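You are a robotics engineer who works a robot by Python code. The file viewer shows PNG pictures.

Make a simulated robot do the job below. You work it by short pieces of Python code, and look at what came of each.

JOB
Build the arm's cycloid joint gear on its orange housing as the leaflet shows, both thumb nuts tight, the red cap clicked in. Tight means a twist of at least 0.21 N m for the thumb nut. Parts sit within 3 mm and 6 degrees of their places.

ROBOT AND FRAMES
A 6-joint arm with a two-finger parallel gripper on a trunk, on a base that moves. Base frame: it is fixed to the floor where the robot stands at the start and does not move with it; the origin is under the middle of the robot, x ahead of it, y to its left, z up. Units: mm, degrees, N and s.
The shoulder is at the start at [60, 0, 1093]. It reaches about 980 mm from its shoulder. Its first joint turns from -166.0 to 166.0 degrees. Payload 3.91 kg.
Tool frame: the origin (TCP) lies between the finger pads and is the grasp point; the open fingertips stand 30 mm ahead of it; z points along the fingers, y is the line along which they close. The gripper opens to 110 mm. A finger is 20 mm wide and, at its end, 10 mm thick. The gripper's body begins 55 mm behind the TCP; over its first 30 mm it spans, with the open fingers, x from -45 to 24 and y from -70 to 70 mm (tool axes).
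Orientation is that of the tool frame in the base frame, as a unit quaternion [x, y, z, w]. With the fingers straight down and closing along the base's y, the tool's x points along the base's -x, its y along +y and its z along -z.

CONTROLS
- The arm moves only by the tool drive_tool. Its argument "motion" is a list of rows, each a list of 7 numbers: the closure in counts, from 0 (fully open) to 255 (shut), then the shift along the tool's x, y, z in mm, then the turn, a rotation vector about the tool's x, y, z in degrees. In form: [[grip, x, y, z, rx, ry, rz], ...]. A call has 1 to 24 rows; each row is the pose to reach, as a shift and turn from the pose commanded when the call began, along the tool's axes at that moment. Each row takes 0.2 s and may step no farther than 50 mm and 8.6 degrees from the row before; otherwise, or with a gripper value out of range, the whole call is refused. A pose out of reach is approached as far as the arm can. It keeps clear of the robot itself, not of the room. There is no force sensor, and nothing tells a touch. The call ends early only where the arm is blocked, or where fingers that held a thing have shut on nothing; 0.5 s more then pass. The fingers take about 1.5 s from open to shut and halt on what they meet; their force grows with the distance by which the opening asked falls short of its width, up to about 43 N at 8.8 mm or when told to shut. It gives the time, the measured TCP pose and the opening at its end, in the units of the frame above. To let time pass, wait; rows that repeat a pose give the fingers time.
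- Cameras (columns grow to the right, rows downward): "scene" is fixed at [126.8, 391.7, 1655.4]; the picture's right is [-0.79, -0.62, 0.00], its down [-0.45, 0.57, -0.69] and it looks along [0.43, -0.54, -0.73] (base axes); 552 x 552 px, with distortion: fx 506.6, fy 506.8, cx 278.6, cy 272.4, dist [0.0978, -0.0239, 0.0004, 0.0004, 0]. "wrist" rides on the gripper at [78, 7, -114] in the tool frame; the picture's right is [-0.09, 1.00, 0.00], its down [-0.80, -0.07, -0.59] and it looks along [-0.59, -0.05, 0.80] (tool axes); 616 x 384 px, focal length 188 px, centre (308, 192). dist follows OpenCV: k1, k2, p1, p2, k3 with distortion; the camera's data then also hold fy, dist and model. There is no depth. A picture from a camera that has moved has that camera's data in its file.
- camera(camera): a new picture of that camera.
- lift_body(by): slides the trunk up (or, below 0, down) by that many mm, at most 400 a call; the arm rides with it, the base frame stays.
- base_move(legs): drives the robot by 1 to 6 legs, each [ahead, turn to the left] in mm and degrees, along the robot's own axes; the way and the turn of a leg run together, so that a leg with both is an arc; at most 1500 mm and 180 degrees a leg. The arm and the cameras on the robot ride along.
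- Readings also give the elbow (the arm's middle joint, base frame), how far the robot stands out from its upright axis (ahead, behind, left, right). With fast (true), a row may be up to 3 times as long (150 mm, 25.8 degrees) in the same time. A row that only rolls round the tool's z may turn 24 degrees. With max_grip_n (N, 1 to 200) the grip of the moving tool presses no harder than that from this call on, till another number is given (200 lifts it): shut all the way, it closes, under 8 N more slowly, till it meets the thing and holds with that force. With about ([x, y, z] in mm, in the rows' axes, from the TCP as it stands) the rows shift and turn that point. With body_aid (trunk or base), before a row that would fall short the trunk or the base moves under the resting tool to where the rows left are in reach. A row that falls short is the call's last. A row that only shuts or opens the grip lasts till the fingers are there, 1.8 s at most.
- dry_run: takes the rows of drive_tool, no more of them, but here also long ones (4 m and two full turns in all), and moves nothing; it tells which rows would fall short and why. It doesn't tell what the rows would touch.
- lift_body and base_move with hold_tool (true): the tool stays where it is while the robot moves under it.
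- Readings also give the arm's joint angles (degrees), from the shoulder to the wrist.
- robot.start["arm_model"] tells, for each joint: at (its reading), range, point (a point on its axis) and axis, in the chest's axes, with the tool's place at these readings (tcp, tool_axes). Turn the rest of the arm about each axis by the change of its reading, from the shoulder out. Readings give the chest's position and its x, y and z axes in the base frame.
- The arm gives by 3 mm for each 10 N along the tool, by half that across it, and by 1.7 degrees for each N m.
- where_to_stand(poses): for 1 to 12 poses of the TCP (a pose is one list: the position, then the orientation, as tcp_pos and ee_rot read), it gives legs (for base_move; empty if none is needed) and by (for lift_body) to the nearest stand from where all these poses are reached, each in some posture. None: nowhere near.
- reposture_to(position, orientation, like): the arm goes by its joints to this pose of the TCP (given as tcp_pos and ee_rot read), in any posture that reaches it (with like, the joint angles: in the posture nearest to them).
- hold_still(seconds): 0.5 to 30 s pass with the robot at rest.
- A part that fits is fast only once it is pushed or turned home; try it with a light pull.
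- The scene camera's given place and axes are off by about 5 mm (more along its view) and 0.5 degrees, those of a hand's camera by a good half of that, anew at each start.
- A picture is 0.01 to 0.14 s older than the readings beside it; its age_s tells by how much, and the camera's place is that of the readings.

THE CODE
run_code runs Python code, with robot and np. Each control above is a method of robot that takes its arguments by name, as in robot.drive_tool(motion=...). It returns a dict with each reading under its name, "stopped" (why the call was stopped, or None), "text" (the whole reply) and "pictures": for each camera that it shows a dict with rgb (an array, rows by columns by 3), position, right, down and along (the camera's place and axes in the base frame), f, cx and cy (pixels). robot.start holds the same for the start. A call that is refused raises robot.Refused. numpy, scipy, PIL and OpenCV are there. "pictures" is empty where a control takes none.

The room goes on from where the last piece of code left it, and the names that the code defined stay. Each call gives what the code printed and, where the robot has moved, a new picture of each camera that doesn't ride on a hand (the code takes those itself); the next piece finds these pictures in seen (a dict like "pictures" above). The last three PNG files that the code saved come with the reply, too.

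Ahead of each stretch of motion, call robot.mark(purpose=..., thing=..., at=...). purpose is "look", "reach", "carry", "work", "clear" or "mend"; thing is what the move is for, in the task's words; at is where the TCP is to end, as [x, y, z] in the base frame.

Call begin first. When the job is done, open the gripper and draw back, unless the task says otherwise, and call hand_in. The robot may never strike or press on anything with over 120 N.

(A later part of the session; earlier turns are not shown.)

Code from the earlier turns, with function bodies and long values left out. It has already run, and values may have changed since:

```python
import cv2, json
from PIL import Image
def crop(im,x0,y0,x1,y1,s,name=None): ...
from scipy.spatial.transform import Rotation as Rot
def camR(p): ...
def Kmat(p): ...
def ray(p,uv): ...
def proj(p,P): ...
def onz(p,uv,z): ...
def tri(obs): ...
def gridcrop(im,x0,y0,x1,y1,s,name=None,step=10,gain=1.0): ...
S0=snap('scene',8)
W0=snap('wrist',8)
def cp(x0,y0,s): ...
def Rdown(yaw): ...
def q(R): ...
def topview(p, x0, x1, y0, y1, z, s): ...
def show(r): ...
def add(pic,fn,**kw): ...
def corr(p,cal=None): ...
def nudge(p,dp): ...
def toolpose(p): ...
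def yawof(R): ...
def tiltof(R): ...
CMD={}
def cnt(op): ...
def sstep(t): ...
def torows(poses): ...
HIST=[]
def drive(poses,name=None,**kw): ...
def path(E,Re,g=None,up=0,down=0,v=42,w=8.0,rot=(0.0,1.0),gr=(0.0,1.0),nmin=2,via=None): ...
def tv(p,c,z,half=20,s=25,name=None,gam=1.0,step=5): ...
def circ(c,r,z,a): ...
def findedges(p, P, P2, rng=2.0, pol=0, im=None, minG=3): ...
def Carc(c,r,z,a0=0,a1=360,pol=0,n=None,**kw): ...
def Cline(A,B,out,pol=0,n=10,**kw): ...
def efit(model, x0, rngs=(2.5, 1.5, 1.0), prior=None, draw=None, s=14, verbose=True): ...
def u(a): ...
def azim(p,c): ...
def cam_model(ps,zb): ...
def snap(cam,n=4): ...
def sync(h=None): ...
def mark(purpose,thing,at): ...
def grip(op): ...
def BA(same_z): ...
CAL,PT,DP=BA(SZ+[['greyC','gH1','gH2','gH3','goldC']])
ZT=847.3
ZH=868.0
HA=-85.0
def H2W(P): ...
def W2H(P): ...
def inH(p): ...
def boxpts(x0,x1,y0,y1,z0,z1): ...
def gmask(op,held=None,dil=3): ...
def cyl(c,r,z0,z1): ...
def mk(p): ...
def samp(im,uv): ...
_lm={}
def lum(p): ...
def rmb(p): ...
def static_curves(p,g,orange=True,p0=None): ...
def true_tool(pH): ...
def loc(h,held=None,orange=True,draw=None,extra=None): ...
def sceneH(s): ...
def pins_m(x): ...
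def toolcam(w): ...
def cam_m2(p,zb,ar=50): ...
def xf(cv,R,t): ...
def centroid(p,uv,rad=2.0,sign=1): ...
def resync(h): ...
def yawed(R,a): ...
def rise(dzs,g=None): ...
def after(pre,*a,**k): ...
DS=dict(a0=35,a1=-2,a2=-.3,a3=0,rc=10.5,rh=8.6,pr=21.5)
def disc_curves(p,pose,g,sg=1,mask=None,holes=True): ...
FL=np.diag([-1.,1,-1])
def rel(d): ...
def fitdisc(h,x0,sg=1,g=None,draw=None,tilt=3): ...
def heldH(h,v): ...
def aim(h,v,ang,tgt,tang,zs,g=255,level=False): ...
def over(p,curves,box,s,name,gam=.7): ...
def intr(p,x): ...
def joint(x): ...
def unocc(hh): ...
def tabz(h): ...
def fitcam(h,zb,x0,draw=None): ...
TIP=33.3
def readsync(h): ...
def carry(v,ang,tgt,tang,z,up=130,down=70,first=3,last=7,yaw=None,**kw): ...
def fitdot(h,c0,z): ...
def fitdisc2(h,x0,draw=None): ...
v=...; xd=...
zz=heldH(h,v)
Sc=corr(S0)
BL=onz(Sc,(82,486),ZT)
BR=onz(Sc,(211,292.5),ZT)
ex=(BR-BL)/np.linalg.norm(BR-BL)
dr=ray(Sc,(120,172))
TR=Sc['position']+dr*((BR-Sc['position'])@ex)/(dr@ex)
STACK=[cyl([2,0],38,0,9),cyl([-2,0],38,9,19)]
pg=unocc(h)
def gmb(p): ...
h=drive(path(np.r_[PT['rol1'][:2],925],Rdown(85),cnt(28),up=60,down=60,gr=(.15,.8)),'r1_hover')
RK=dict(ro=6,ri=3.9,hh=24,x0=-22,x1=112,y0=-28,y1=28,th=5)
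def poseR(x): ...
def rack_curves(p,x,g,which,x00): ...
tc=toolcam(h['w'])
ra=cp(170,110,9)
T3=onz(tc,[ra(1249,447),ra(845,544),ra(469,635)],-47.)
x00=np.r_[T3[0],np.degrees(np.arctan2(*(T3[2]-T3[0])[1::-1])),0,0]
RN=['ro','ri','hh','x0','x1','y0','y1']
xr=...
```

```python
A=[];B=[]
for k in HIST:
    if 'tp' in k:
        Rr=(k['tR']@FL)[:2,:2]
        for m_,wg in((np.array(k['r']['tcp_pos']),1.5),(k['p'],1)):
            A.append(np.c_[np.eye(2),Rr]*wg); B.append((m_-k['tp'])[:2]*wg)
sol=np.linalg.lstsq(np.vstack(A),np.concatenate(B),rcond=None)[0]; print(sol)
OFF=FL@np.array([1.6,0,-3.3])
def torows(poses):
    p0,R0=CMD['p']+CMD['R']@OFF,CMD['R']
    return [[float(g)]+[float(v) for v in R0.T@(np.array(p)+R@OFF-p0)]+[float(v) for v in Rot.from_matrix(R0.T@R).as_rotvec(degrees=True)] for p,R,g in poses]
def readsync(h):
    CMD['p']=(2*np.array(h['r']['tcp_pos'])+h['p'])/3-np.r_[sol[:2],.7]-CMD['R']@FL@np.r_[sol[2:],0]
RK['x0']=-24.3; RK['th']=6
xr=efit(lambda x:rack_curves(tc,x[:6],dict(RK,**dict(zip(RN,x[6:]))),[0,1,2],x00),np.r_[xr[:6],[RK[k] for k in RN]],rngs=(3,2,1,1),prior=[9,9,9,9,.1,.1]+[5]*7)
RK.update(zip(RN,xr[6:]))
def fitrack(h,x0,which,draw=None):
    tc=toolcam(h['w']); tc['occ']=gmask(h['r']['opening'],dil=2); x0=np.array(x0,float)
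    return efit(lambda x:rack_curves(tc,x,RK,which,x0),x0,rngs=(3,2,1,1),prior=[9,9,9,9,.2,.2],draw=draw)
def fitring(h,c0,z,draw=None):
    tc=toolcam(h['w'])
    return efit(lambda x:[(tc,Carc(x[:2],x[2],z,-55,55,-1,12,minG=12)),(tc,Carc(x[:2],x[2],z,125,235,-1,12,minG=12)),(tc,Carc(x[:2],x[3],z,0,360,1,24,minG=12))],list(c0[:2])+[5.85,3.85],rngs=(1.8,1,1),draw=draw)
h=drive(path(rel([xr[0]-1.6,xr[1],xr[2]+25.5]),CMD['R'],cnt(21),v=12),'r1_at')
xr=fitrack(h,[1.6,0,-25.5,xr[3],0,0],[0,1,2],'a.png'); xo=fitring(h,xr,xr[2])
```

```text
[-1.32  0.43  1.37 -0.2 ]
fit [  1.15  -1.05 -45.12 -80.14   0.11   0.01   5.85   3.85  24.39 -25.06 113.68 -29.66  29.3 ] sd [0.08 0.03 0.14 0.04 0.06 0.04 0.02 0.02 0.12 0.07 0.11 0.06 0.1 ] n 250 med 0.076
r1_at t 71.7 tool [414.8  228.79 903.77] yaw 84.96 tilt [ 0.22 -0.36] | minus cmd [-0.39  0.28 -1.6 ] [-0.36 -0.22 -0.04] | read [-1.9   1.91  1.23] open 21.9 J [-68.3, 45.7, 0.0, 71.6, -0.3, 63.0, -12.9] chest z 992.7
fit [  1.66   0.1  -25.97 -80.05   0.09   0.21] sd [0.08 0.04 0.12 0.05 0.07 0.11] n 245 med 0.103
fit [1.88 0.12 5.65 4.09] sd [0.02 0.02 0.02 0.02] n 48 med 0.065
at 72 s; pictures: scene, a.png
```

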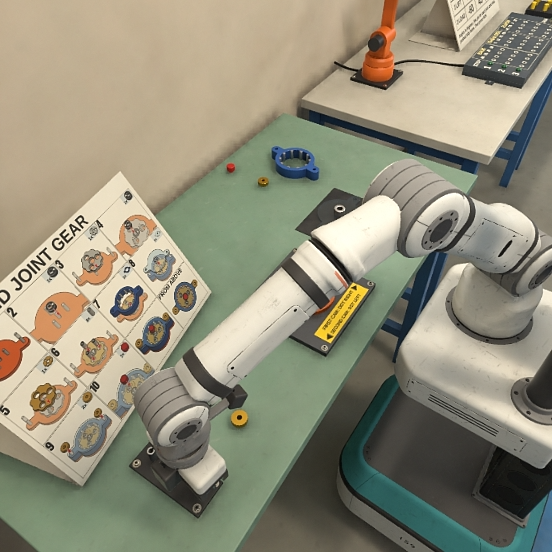

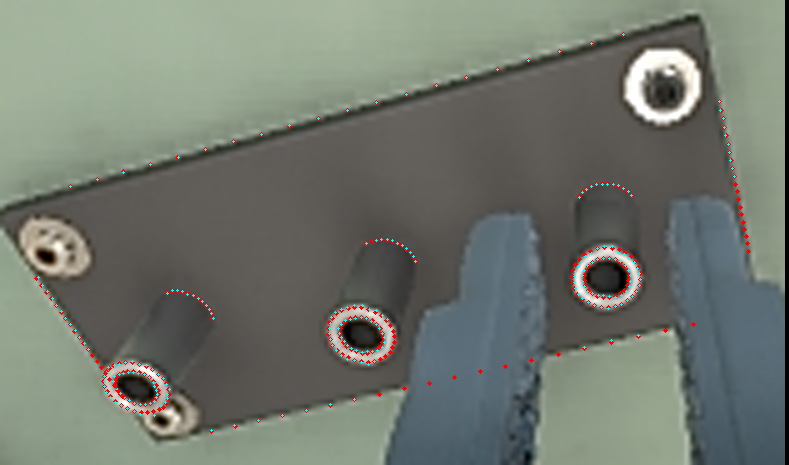

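```python
def carry(v,ang,tgt,tang,z,up=130,down=70,first=(3,),last=7,yaw=None,**kw):
    if yaw is None: yaw=tang+HA-ang
    Rn=Rdown(yaw); E=H2W(np.r_[tgt,z])-Rn@FL@np.array(v,float)
    ps=after(rise(first),E+[0,0,last],Rn,up=up,down=down,rot=(.03,.97),**kw); ps.append((E,Rn,ps[-1][2]))
    print([tuple(np.round(W2H(p[0])).astype(int).tolist()) for p in ps])
    return ps
def rollerview(h,c,z):
    tc=toolcam(h['w'])
    return over(tc,[circ(c,5.85,z,np.arange(0,360,20)),circ(c,6,z-24.4,np.arange(100,261,16))],(285,135,335,185),16,None,.6)
def takeroller(n,xr,pin,yaw):
    h=drive(grip(0),n+'_grip',max_grip_n=25); xo=fitring(h,xr,xr[2]); A=rollerview(h,xo[:2],xr[2])
    assert 9<h['r']['opening']<13.5
    v=np.r_[xo[:2],xr[2]-24.4]; readsync(h)
    ps=carry(v,None,pin,None,28,up=80,down=70,first=(3,12,26),yaw=yaw)
    mark('carry','roller',np.r_[ps[-1][0][:2],ZH+53])
    h=drive(ps,n+'_over')
    loc(h,[cyl([-2,0],7,24,52)],extra=STACK); x2=fitring(h,xo,xr[2]); print(heldH(h,v))
    Image.fromarray(np.hstack([A,rollerview(h,xo[:2],xr[2])])).save('a.png')
    b_=heldH(h,v); t_=heldH(h,v+[0,0,24.4])
    over(sceneH(h['s']),[circ(b_[:2],6,b_[2],np.arange(120,301,20)),circ(t_[:2],6,t_[2],np.arange(0,360,20))],(285,255,335,305),18,'b.png',.6)
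    return h,v,xo
h,v,xo=takeroller('r1',xr,21.5*u(0),85)
gridcrop(255*(h['w']['rgb']/255)**.7,250,90,370,205,10,'c.png')
```

```text
r1_grip t 73.0 tool [414.87 228.95 903.64] yaw 84.97 tilt [ 0.2  -0.38] | minus cmd [-0.33  0.44 -1.73] [-0.38 -0.2  -0.03] | read [-1.87  1.85  1.36] open 10.9 J [-68.3, 45.8, 0.0, 71.5, -0.3, 63.1, -12.9] chest z 992.7
fit [ 1.92 -0.13  5.63  4.19] sd [0.03 0.03 0.03 0.02] n 47 med 0.072
[(-419, -55, 39), (-419, -55, 48), (-419, -55, 62), (-416, -54, 83), (-385, -50, 107), (-347, -46, 118), (-308, -41, 125), (-269, -36, 130), (-230, -31, 133), (-191, -27, 135), (-151, -22, 136), (-112, -17, 135), (-72, -12, 133), (-33, -7, 128), (5, -3, 117), (23, -1, 97), (23, 0, 85), (23, 0, 78)]
r1_over t 77.1 tool [ 507.32 -208.45  949.49] yaw 85.03 tilt [ 0.42 -0.39] | minus cmd [ 0.24 -0.83  3.11] [-0.39 -0.42  0.03] | read [0.58 1.85 0.11] open 10.9 J [-28.9, 3.9, 0.0, 131.1, -0.7, 44.9, -52.0] chest z 992.7
fit [-0.52  1.6  -0.93 -0.13  0.08  0.16] sd [0.27 0.29 0.18 0.07 0.08 0.04] n 201 med 0.139
true tool [ 508.4  -207.62  948.62] inH [23.48  0.85 80.62] yaw 85.19 tilt [ 0.29 -0.32] minus cmd [ 1.32 -0.    2.24] read-true [-0.5   1.02  0.98]
fit [ 1.88 -0.11  5.58  4.18] sd [0.05 0.04 0.06 0.04] n 41 med 0.105
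[21.92  1.54 30.24]
at 77 s; pictures: scene, a.png, b.png, c.png
```

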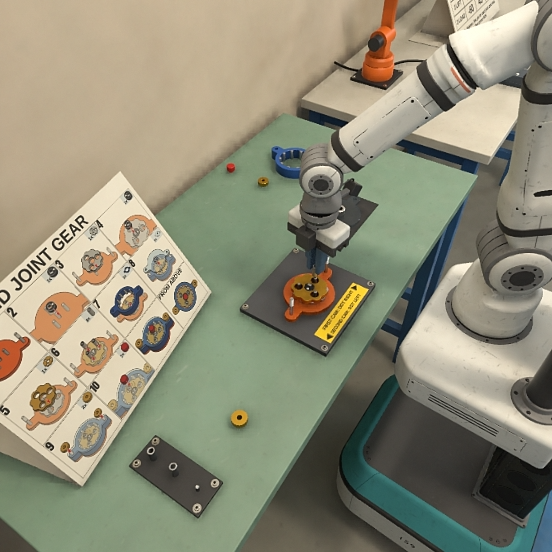

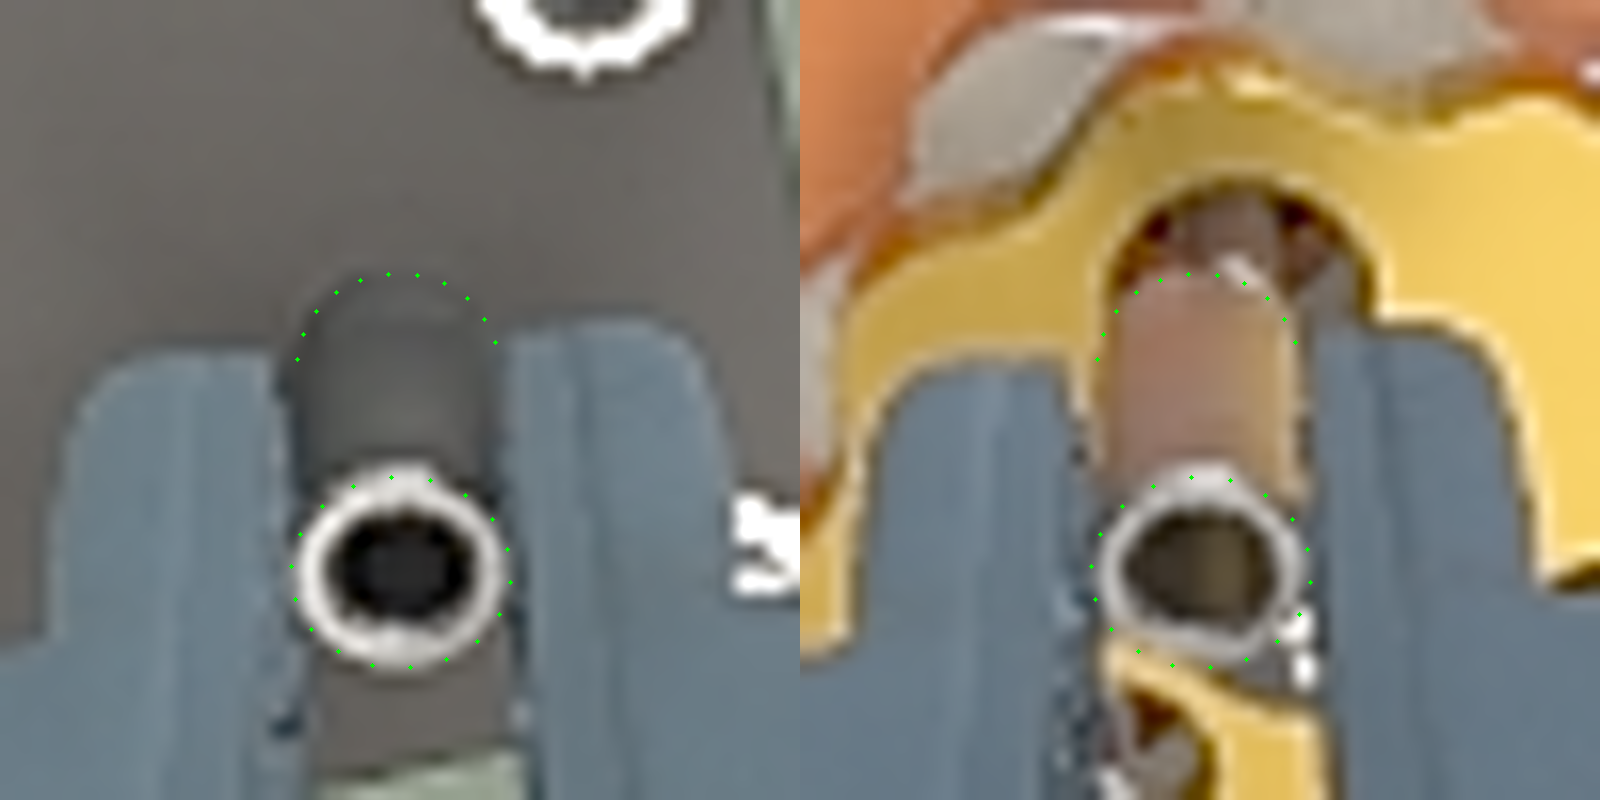

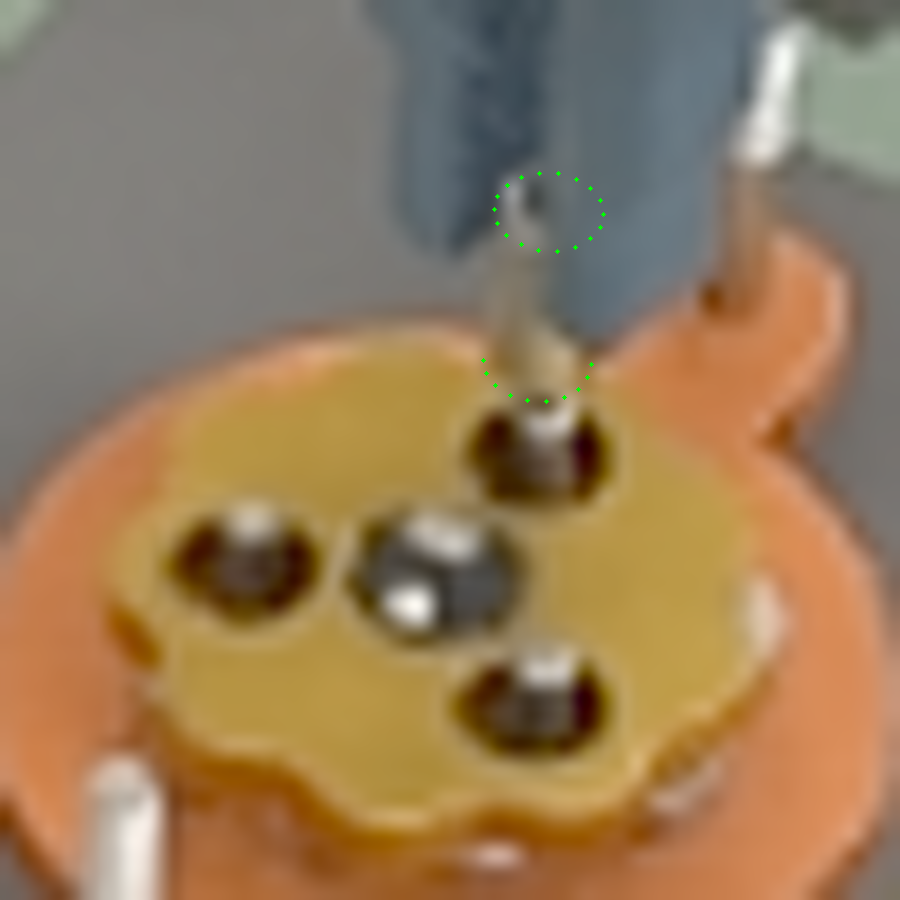

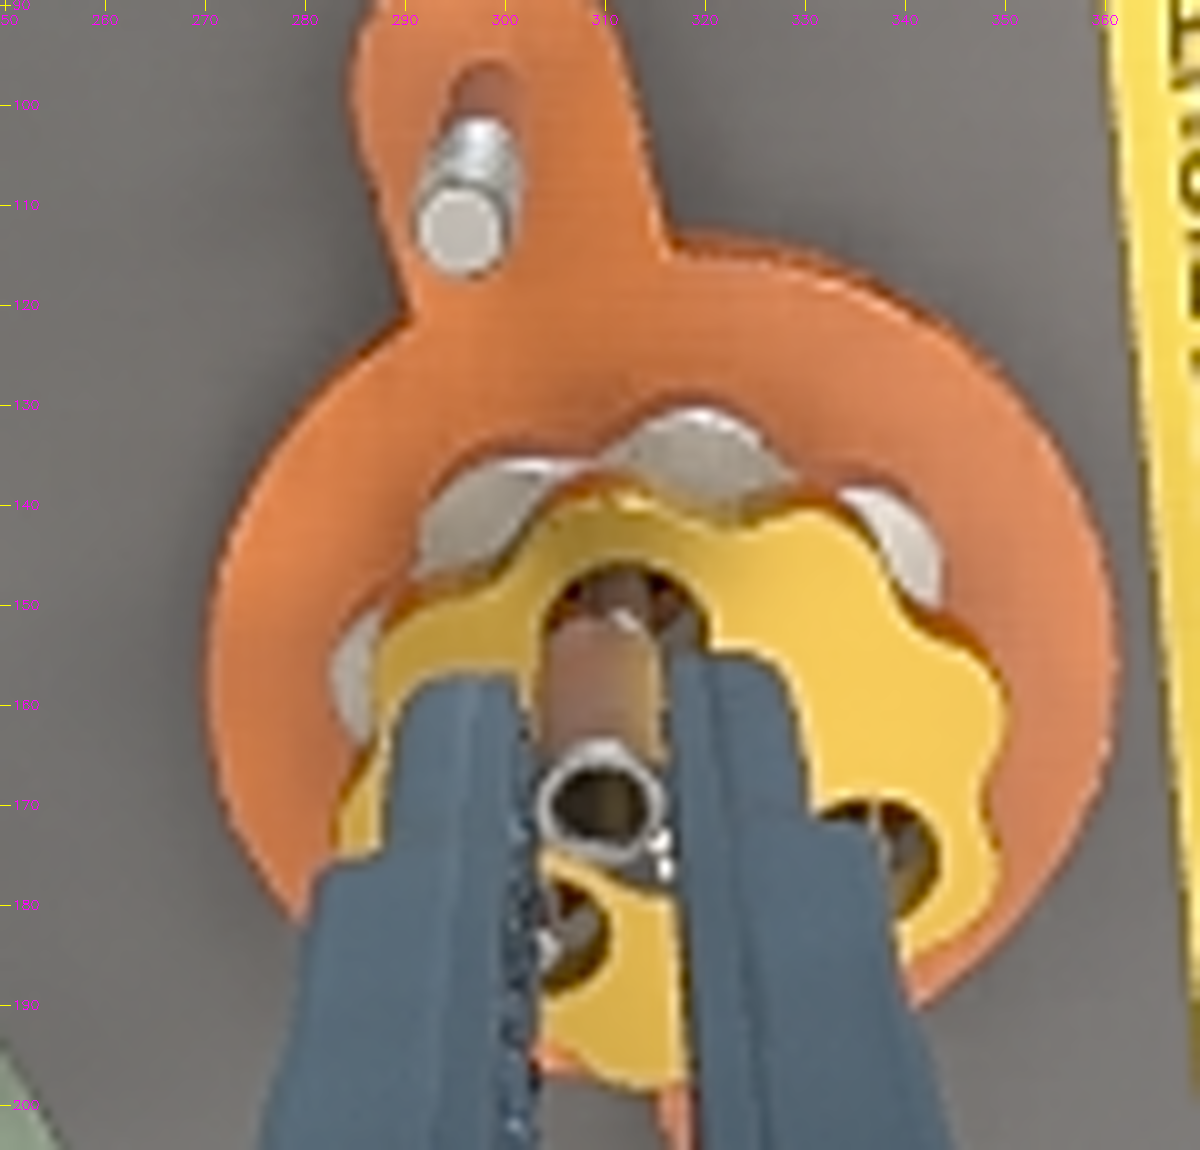

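```python
def setroller(n,h,v,xo,pin):
    h=drive(aim(h,v,None,pin,None,[26,23.5,21,17]),n+'_in')
    loc(h,[cyl([-2,0],7,24,52)],extra=STACK); x2=fitring(h,xo,v[2]+24.4); zz=heldH(h,v); print(zz)
    A=rollerview(h,xo[:2],v[2]+24.4); B=A*0; ok=False
    if zz[2]<18.6 and np.abs(x2[:2]-xo[:2]).max()<.5:
        zend=18.3+.7+TIP+v[2]
        h=drive(aim(h,v,None,(zz[:2]+pin)/2,None,[12,8,4.5,zend]),n+'_down')
        loc(h,[cyl([-2,0],7,24,52)],extra=STACK); x2=fitring(h,xo,v[2]+24.4); zz=heldH(h,v); print(zz,zend)
        B=rollerview(h,xo[:2],v[2]+24.4); ok=zz[2]<zend+1.8 and np.abs(x2[:2]-xo[:2]).max()<.5
    Image.fromarray(np.hstack([A,B])).save('a.png'); print('ok',ok)
    return h,ok
h,ok=setroller('r1',h,v,xo,21.5*u(0))
gridcrop(255*(h['w']['rgb']/255)**.7,250,100,370,215,10,'c.png')
```

```text
held now [21.92  1.54 30.24] turn 0.00
r1_in t 78.4 tool [ 506.9  -206.13  935.43] yaw 85.07 tilt [ 0.44 -0.28] | minus cmd [0.08 1.21 0.05] [ 0.04 -0.15 -0.12] | read [-1.    0.13 -0.53] open 10.9 J [-29.2, 5.2, 0.0, 132.2, -0.7, 42.4, -51.7] chest z 992.7
fit [ 1.24 -0.31 -0.47 -0.02  0.07  0.03] sd [0.25 0.27 0.16 0.07 0.08 0.04] n 196 med 0.136
true tool [ 506.62 -207.24  935.06] inH [22.96 -0.88 67.06] yaw 85.10 tilt [ 0.42 -0.21] minus cmd [-0.21  0.1  -0.32] read-true [-0.72  1.24 -0.16]
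fit [ 1.91 -0.09  5.62  4.17] sd [0.04 0.04 0.04 0.04] n 47 med 0.100
[21.3  -0.08 16.68]
held now [21.3  -0.08 16.68] turn 0.00
r1_down t 79.6 tool [ 506.5  -206.19  919.32] yaw 85.03 tilt [ 0.26 -0.4 ] | minus cmd [-0.16  1.15 -0.98] [-0.19  0.16 -0.07] | read [-1.7   0.79  1.58] open 10.9 J [-29.2, 7.1, 0.0, 133.0, -0.7, 39.9, -51.7] chest z 992.7
fit [ 0.53  0.71  0.66 -0.1  -0.05  0.12] sd [0.26 0.23 0.14 0.06 0.09 0.03] n 181 med 0.132
true tool [ 506.9  -206.75  919.88] inH [22.49 -0.56 51.88] yaw 85.14 tilt [ 0.16 -0.47] minus cmd [ 0.23  0.59 -0.43] read-true [-2.1   1.35  1.02]
fit [ 1.42 -0.1   5.79  4.13] sd [0.11 0.09 0.1  0.1 ] n 48 med 0.186
[21.04  0.    1.49] 1.9276760704557248
ok True
at 80 s; pictures: scene, a.png, c.png
```

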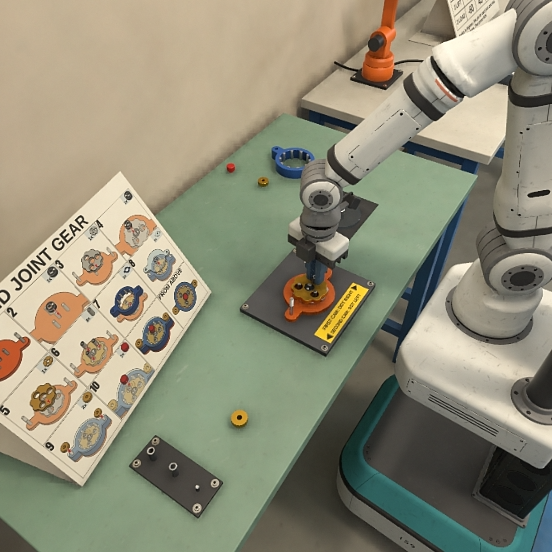

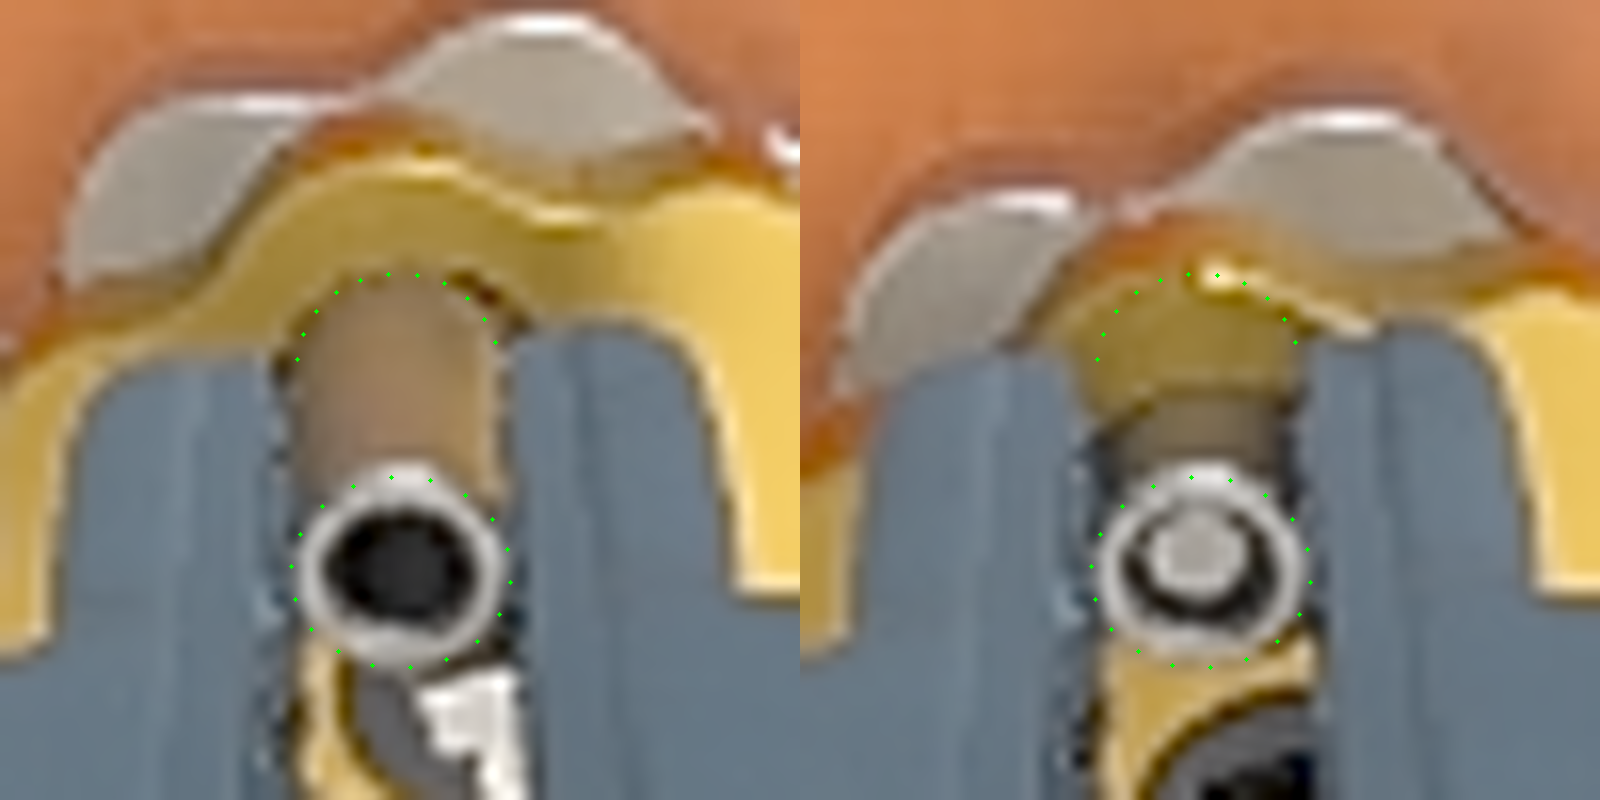

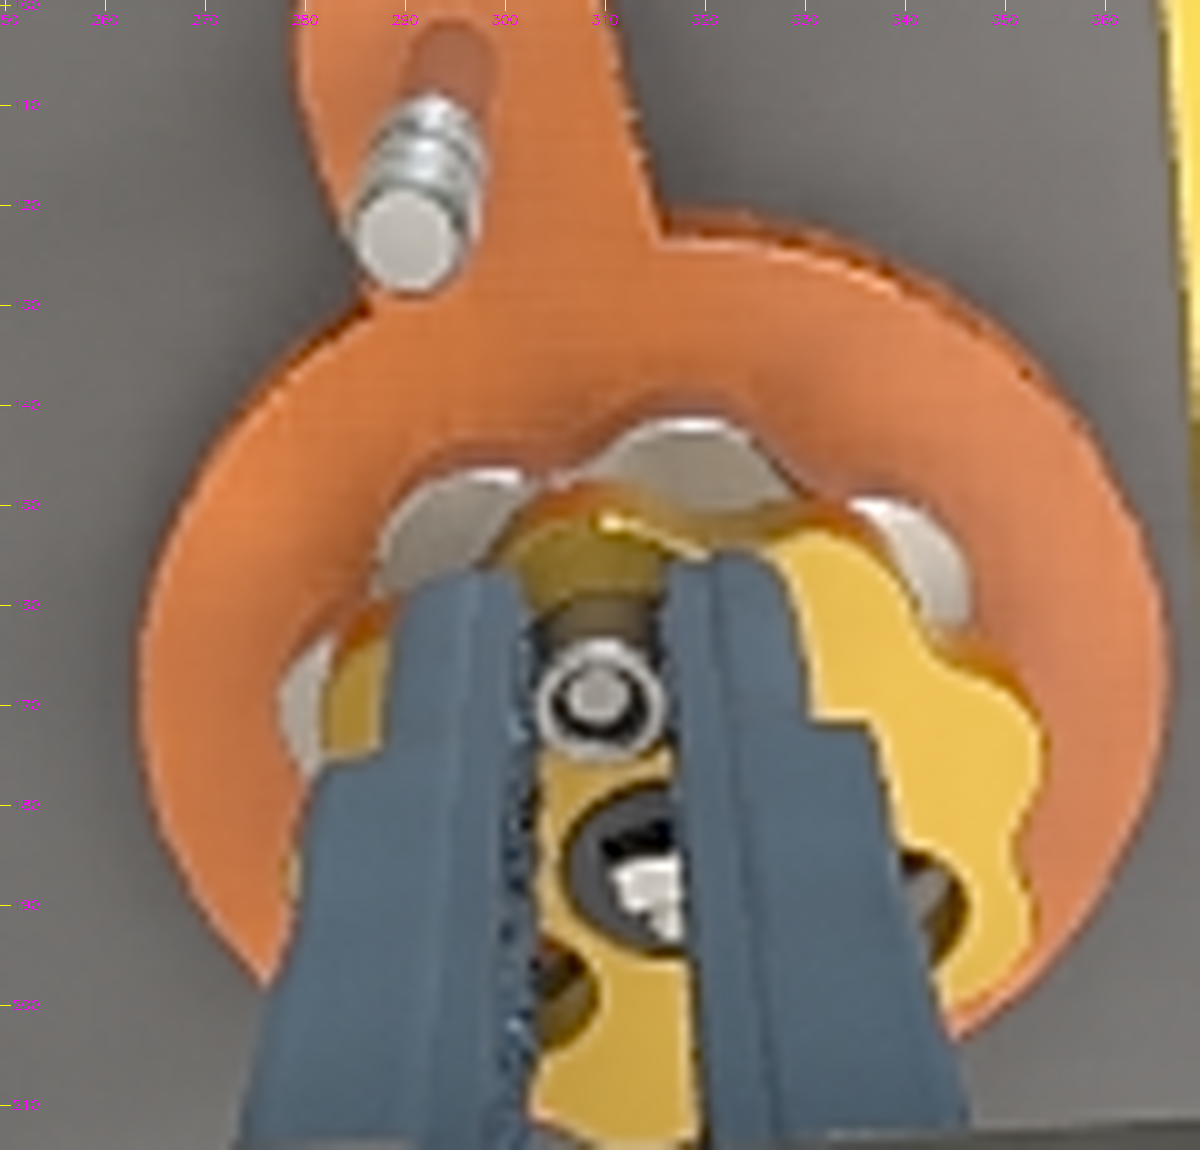

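```python
def toroller(n,k,yaw,which):
    mark('clear','roller',CMD['p']+[0,0,10])
    drive(grip(19))
    c=PT['rol%d'%(k+1)][:2]+[.6,.7]
    mark('reach',['first','second','third'][k]+' roller',np.r_[c,904])
    h=drive(after(rise([10]),np.r_[c-1.6*u(yaw),919],Rdown(yaw),cnt(24),up=70,down=60,rot=(.05,.95)),n+'_hover')
    a_=5-yaw; x0=np.r_[np.array([1.6,0])-45*k*u(a_),-((2*h['r']['tcp_pos'][2]+h['p'][2])/3-878.4),a_,0,0]
    # coarse start from the dark bore of the roller
    tc=toolcam(h['w']); best=None
    for dx in np.arange(-4,4.1,.5):
        for dy in np.arange(-4,4.1,.5):
            cc=np.array([1.6+dx,dy]); aa=np.arange(0,360,30)
            sc=np.percentile(samp(lum(tc),proj(tc,circ(cc,4.9,x0[2],aa))),25)-samp(lum(tc),proj(tc,circ(cc,2.5,x0[2],aa))).mean()
            if best is None or sc>best[0]: best=(sc,dx,dy)
    x0[:2]+=best[1:]; xr=fitrack(h,x0,which); c=xr[:3]+poseR(xr)@[45*k,0,0]; print(best,c)
    assert abs(xr[2]-x0[2])<2.5
    h=drive(path(rel([c[0]-1.6,c[1],c[2]+25.8]),CMD['R'],cnt(21),v=12),n+'_at')
    x0=xr.copy(); x0[:3]+=np.array([1.6,0,-25.8])-c
    xr=fitrack(h,x0,which,'d.png'); c=xr[:3]+poseR(xr)@[45*k,0,0]; print(c)
    return h,c
h,c=toroller('r2',1,35,[1,2])
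crop(h['w']['rgb'],0,0,616,384,2.5,'w.png')
```

```text
None t 80.3 tool [ 506.78 -205.74  919.82] yaw 84.97 tilt [ 0.21 -0.48] | minus cmd [ 0.11  1.6  -0.48] [-0.26  0.21 -0.13] | read [-1.48  0.34  2.18] open 19.2 J [-29.2, 7.0, 0.0, 133.0, -0.7, 40.0, -51.7] chest z 992.7
r2_hover t 83.8 tool [459.41 233.99 919.07] yaw 35.26 tilt [-0.25 -0.2 ] | minus cmd [1.03 1.21 0.07] [-0.2   0.25  0.26] | read [-0.71  0.31  0.63] open 24.7 J [-64.6, 48.0, 0.0, 64.8, 0.2, 67.5, 33.0] chest z 992.7
fit [-38.63  23.38 -41.67 -30.39  -0.69  -1.22] sd [0.13 0.08 0.13 0.09 0.14 0.22] n 123 med 0.100
(np.float64(128.3022098684106), np.float64(-1.0), np.float64(0.5)) [  0.17   0.62 -40.57]
r2_at t 84.7 tool [457.35 231.44 903.91] yaw 35.24 tilt [-0.24 -0.31] | minus cmd [ 0.5  -1.03 -0.32] [-0.31  0.24  0.24] | read [-0.25  1.96  0.19] open 21.8 J [-64.8, 48.5, 0.0, 66.2, 0.2, 65.6, 33.1] chest z 992.7
fit [-36.14  22.61 -26.22 -30.4   -0.65  -0.82] sd [0.09 0.05 0.09 0.06 0.07 0.16] n 117 med 0.086
[  2.67  -0.16 -25.41]
at 85 s; pictures: scene, d.png, w.png
```

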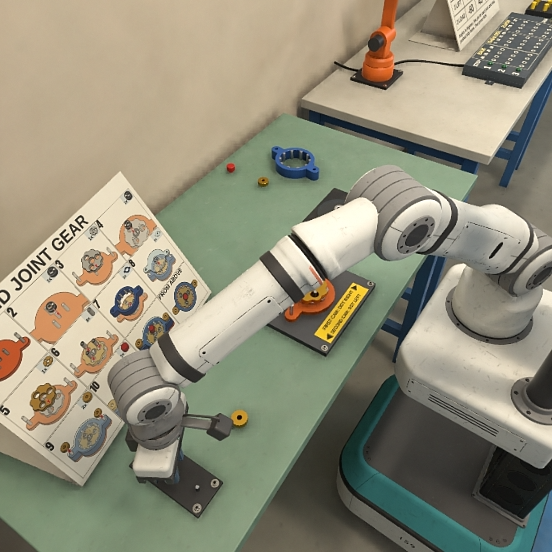

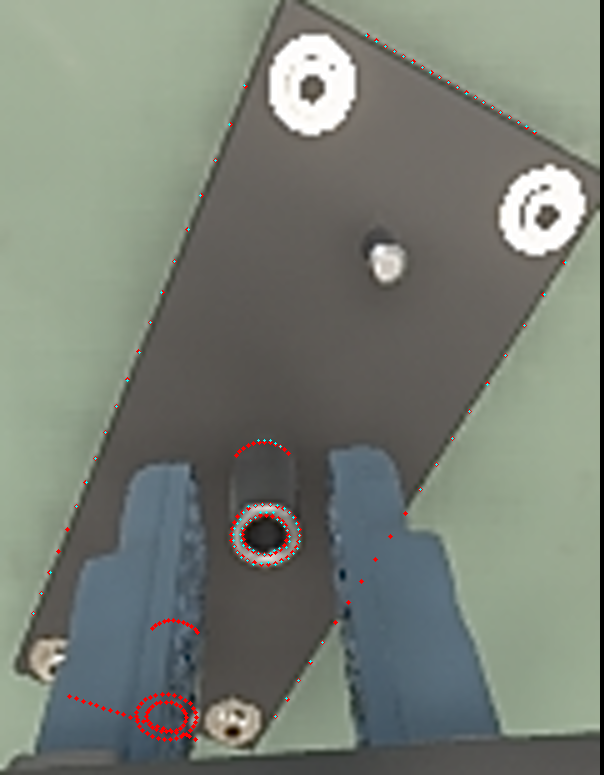

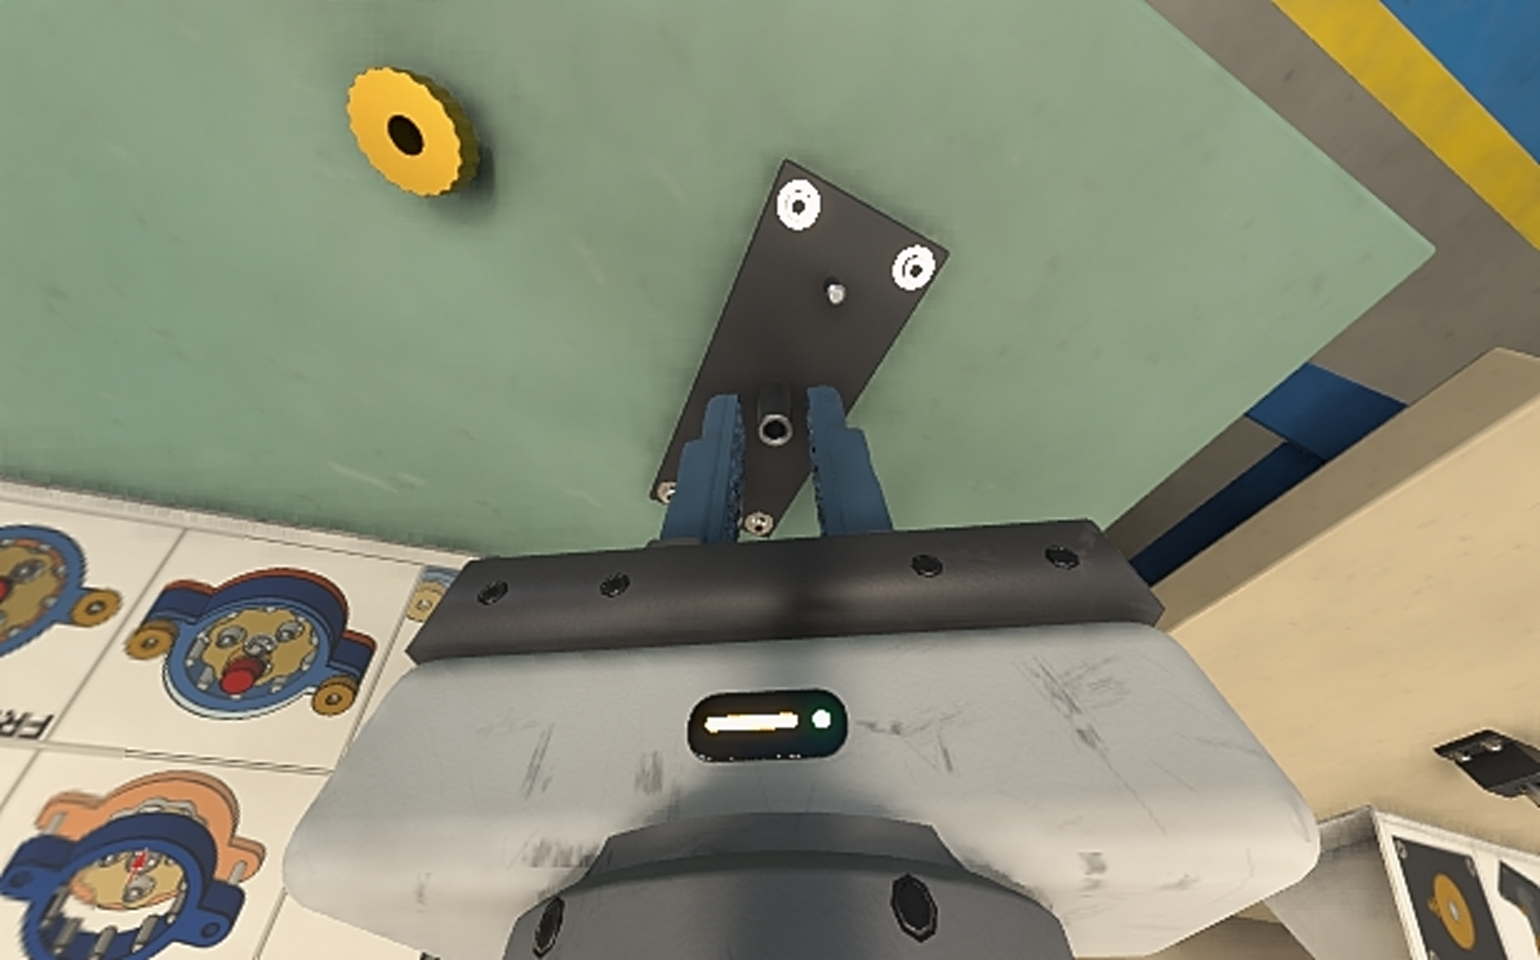

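```python
pin=21.5*u(120)
h,v,xo=takeroller('r2',c,pin,35)
gridcrop(255*(h['w']['rgb']/255)**.7,250,80,370,195,10,'c.png')
```

```text
r2_grip t 86.0 tool [457.42 231.69 904.27] yaw 35.24 tilt [-0.25 -0.34] | minus cmd [ 0.56 -0.78  0.04] [-0.34  0.26  0.24] | read [-0.32  1.91  0.13] open 11.0 J [-64.8, 48.6, 0.0, 66.1, 0.2, 65.7, 33.1] chest z 992.7
fit [ 2.52 -0.1   6.07  3.59] sd [0.04 0.05 0.04 0.04] n 41 med 0.095
[(-419, -12, 39), (-419, -12, 48), (-419, -12, 62), (-416, -12, 83), (-385, -9, 108), (-346, -7, 119), (-307, -4, 126), (-267, -1, 131), (-227, 1, 134), (-187, 4, 135), (-147, 7, 135), (-107, 10, 133), (-67, 12, 128), (-28, 15, 117), (-10, 16, 97), (-10, 16, 85), (-10, 16, 78)]
r2_over t 89.9 tool [ 521.8  -173.86  947.37] yaw 35.24 tilt [-0.21 -0.27] | minus cmd [ 0.81 -0.53  1.56] [-0.27  0.21  0.24] | read [-2.1   0.56 -0.07] open 10.9 J [-31.9, 8.0, 0.0, 126.2, -0.1, 46.1, 0.3] chest z 992.7
fit [ 0.29 -0.85 -0.51 -0.04  0.24  0.05] sd [0.24 0.2  0.09 0.05 0.06 0.02] n 195 med 0.107
true tool [ 520.83 -173.71  946.96] inH [-9.22 16.19 78.96] yaw 35.29 tilt [-0.27 -0.03] minus cmd [-0.17 -0.38  1.15] read-true [-1.13  0.41  0.34]
fit [2.8  0.36 6.13 4.04] sd [0.11 0.18 0.13 0.14] n 41 med 0.223
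[-10.39  18.18  29.14]
at 90 s; pictures: scene, a.png, b.png, c.png
```

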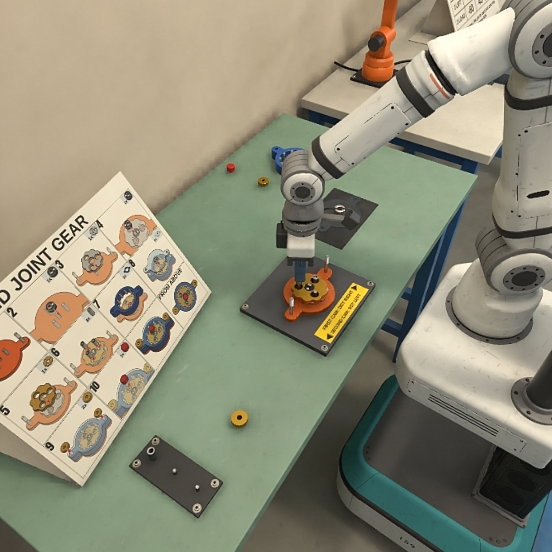

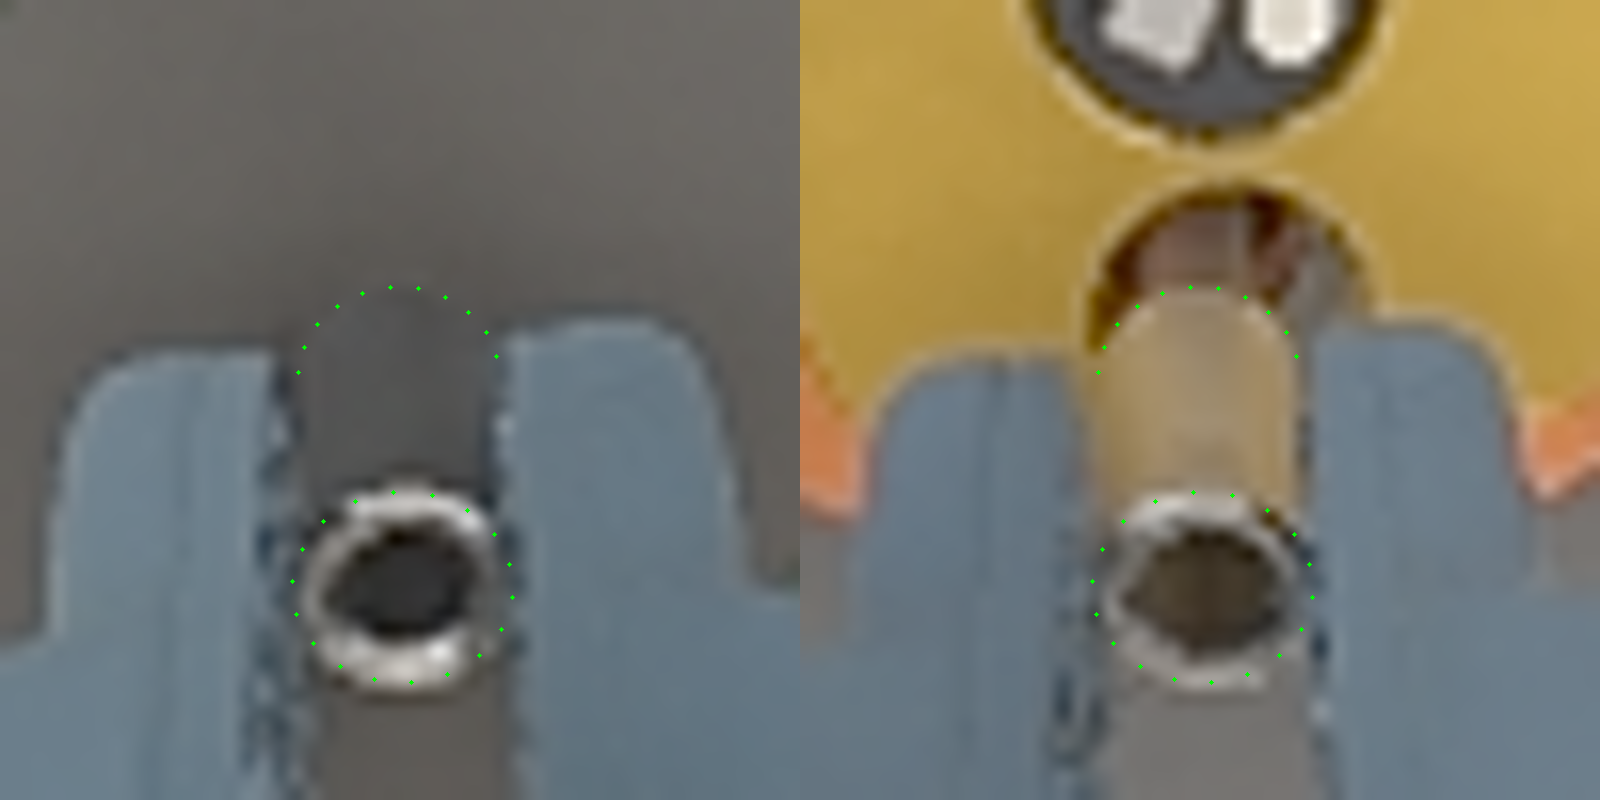

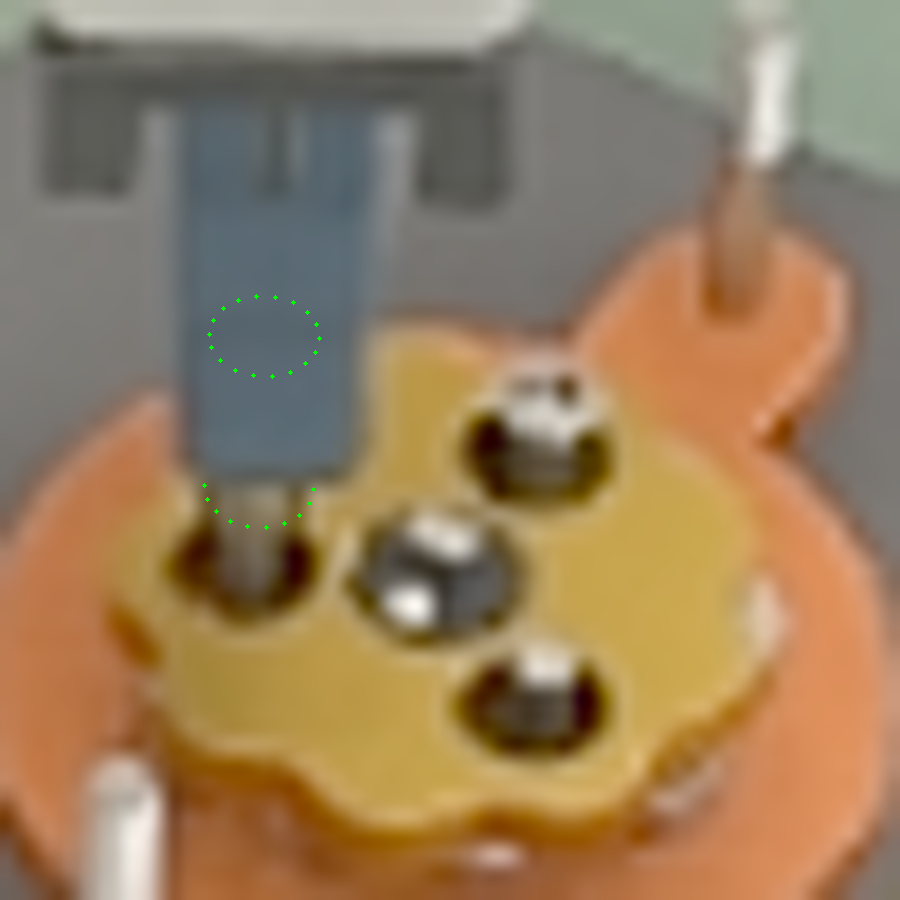

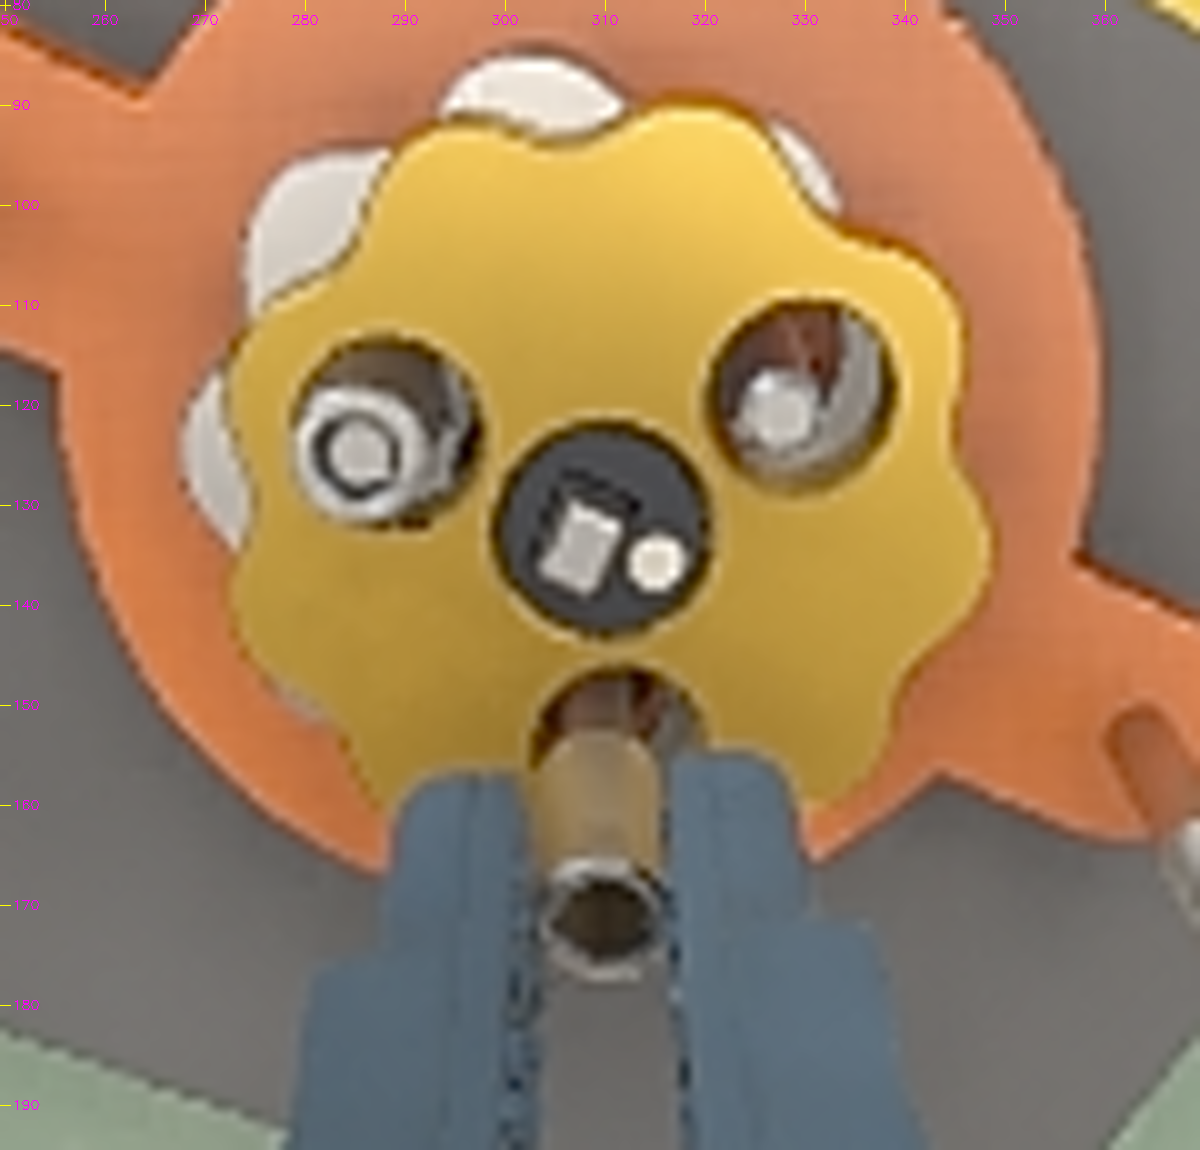

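```python
def setroller(n,h,v,xo,pin):
    h=drive(aim(h,v,None,pin,None,[26,23.5,21,17]),n+'_in')
    loc(h,[cyl([-2,0],7,24,52)],extra=STACK); x2=fitring(h,xo,v[2]+24.4); zz=heldH(h,v); print(zz)
    A=rollerview(h,xo[:2],v[2]+24.4); B=A*0; ok=False
    if zz[2]<18.6 and np.abs(x2[:2]-xo[:2]).max()<.9:
        zend=18.3+.9+TIP+v[2]
        h=drive(aim(h,v,None,(zz[:2]+pin)/2,None,[12,8,4.5,zend]),n+'_down')
        loc(h,[cyl([-2,0],7,24,52)],extra=STACK); x2=fitring(h,xo,v[2]+24.4); zz=heldH(h,v); print(zz,zend)
        B=rollerview(h,xo[:2],v[2]+24.4); ok=zz[2]<zend+1.8 and np.abs(x2[:2]-xo[:2]).max()<.9
    Image.fromarray(np.hstack([A,B])).save('a.png'); print('ok',ok)
    return h,ok
h,ok=setroller('r2',h,v,xo,np.array([-10.65,18.4]))
gridcrop(255*(h['w']['rgb']/255)**.7,250,80,370,195,10,'c.png')
```

```text
held now [-10.39  18.18  29.14] turn 0.00
r2_in t 91.0 tool [ 521.49 -172.74  934.41] yaw 35.20 tilt [-0.43 -0.28] | minus cmd [ 0.46  0.7  -0.42] [-0.25  0.17 -0.09] | read [-0.79  1.84  0.39] open 10.9 J [-31.9, 9.4, 0.0, 126.8, 0.0, 44.3, 0.3] chest z 992.7
fit [ 1.14 -0.54  0.36  0.14  0.22  0.07] sd [0.22 0.18 0.08 0.05 0.06 0.02] n 188 med 0.109
true tool [ 521.24 -173.38  935.07] inH [-9.5  16.63 67.07] yaw 35.27 tilt [-0.31 -0.05] minus cmd [0.21 0.05 0.25] read-true [-0.54  2.48 -0.27]
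fit [ 2.69 -0.24  6.09  4.18] sd [0.05 0.08 0.06 0.06] n 44 med 0.131
[-10.67  18.58  17.25]
held now [-10.67  18.58  17.25] turn 0.00
r2_down t 92.1 tool [ 521.9  -172.53  920.84] yaw 35.14 tilt [-0.34 -0.24] | minus cmd [0.75 0.87 0.32] [-0.19  0.03 -0.13] | read [-2.    0.13 -1.14] open 10.9 J [-31.9, 10.9, 0.0, 127.8, 0.0, 41.7, 0.3] chest z 992.7
fit [ 1.36 -1.14 -0.86  0.14  0.24  0.14] sd [0.23 0.19 0.09 0.06 0.06 0.03] n 185 med 0.132
true tool [ 521.01 -173.33  920.29] inH [-9.58 16.41 52.29] yaw 35.28 tilt [-0.23  0.01] minus cmd [-0.14  0.07 -0.22] read-true [-1.11  0.93 -0.59]
fit [2.73 0.1  6.14 4.12] sd [0.07 0.1  0.07 0.09] n 40 med 0.159
[-10.78  18.44   2.47] 2.68742900286302
ok True
at 92 s; pictures: scene, a.png, c.png
```

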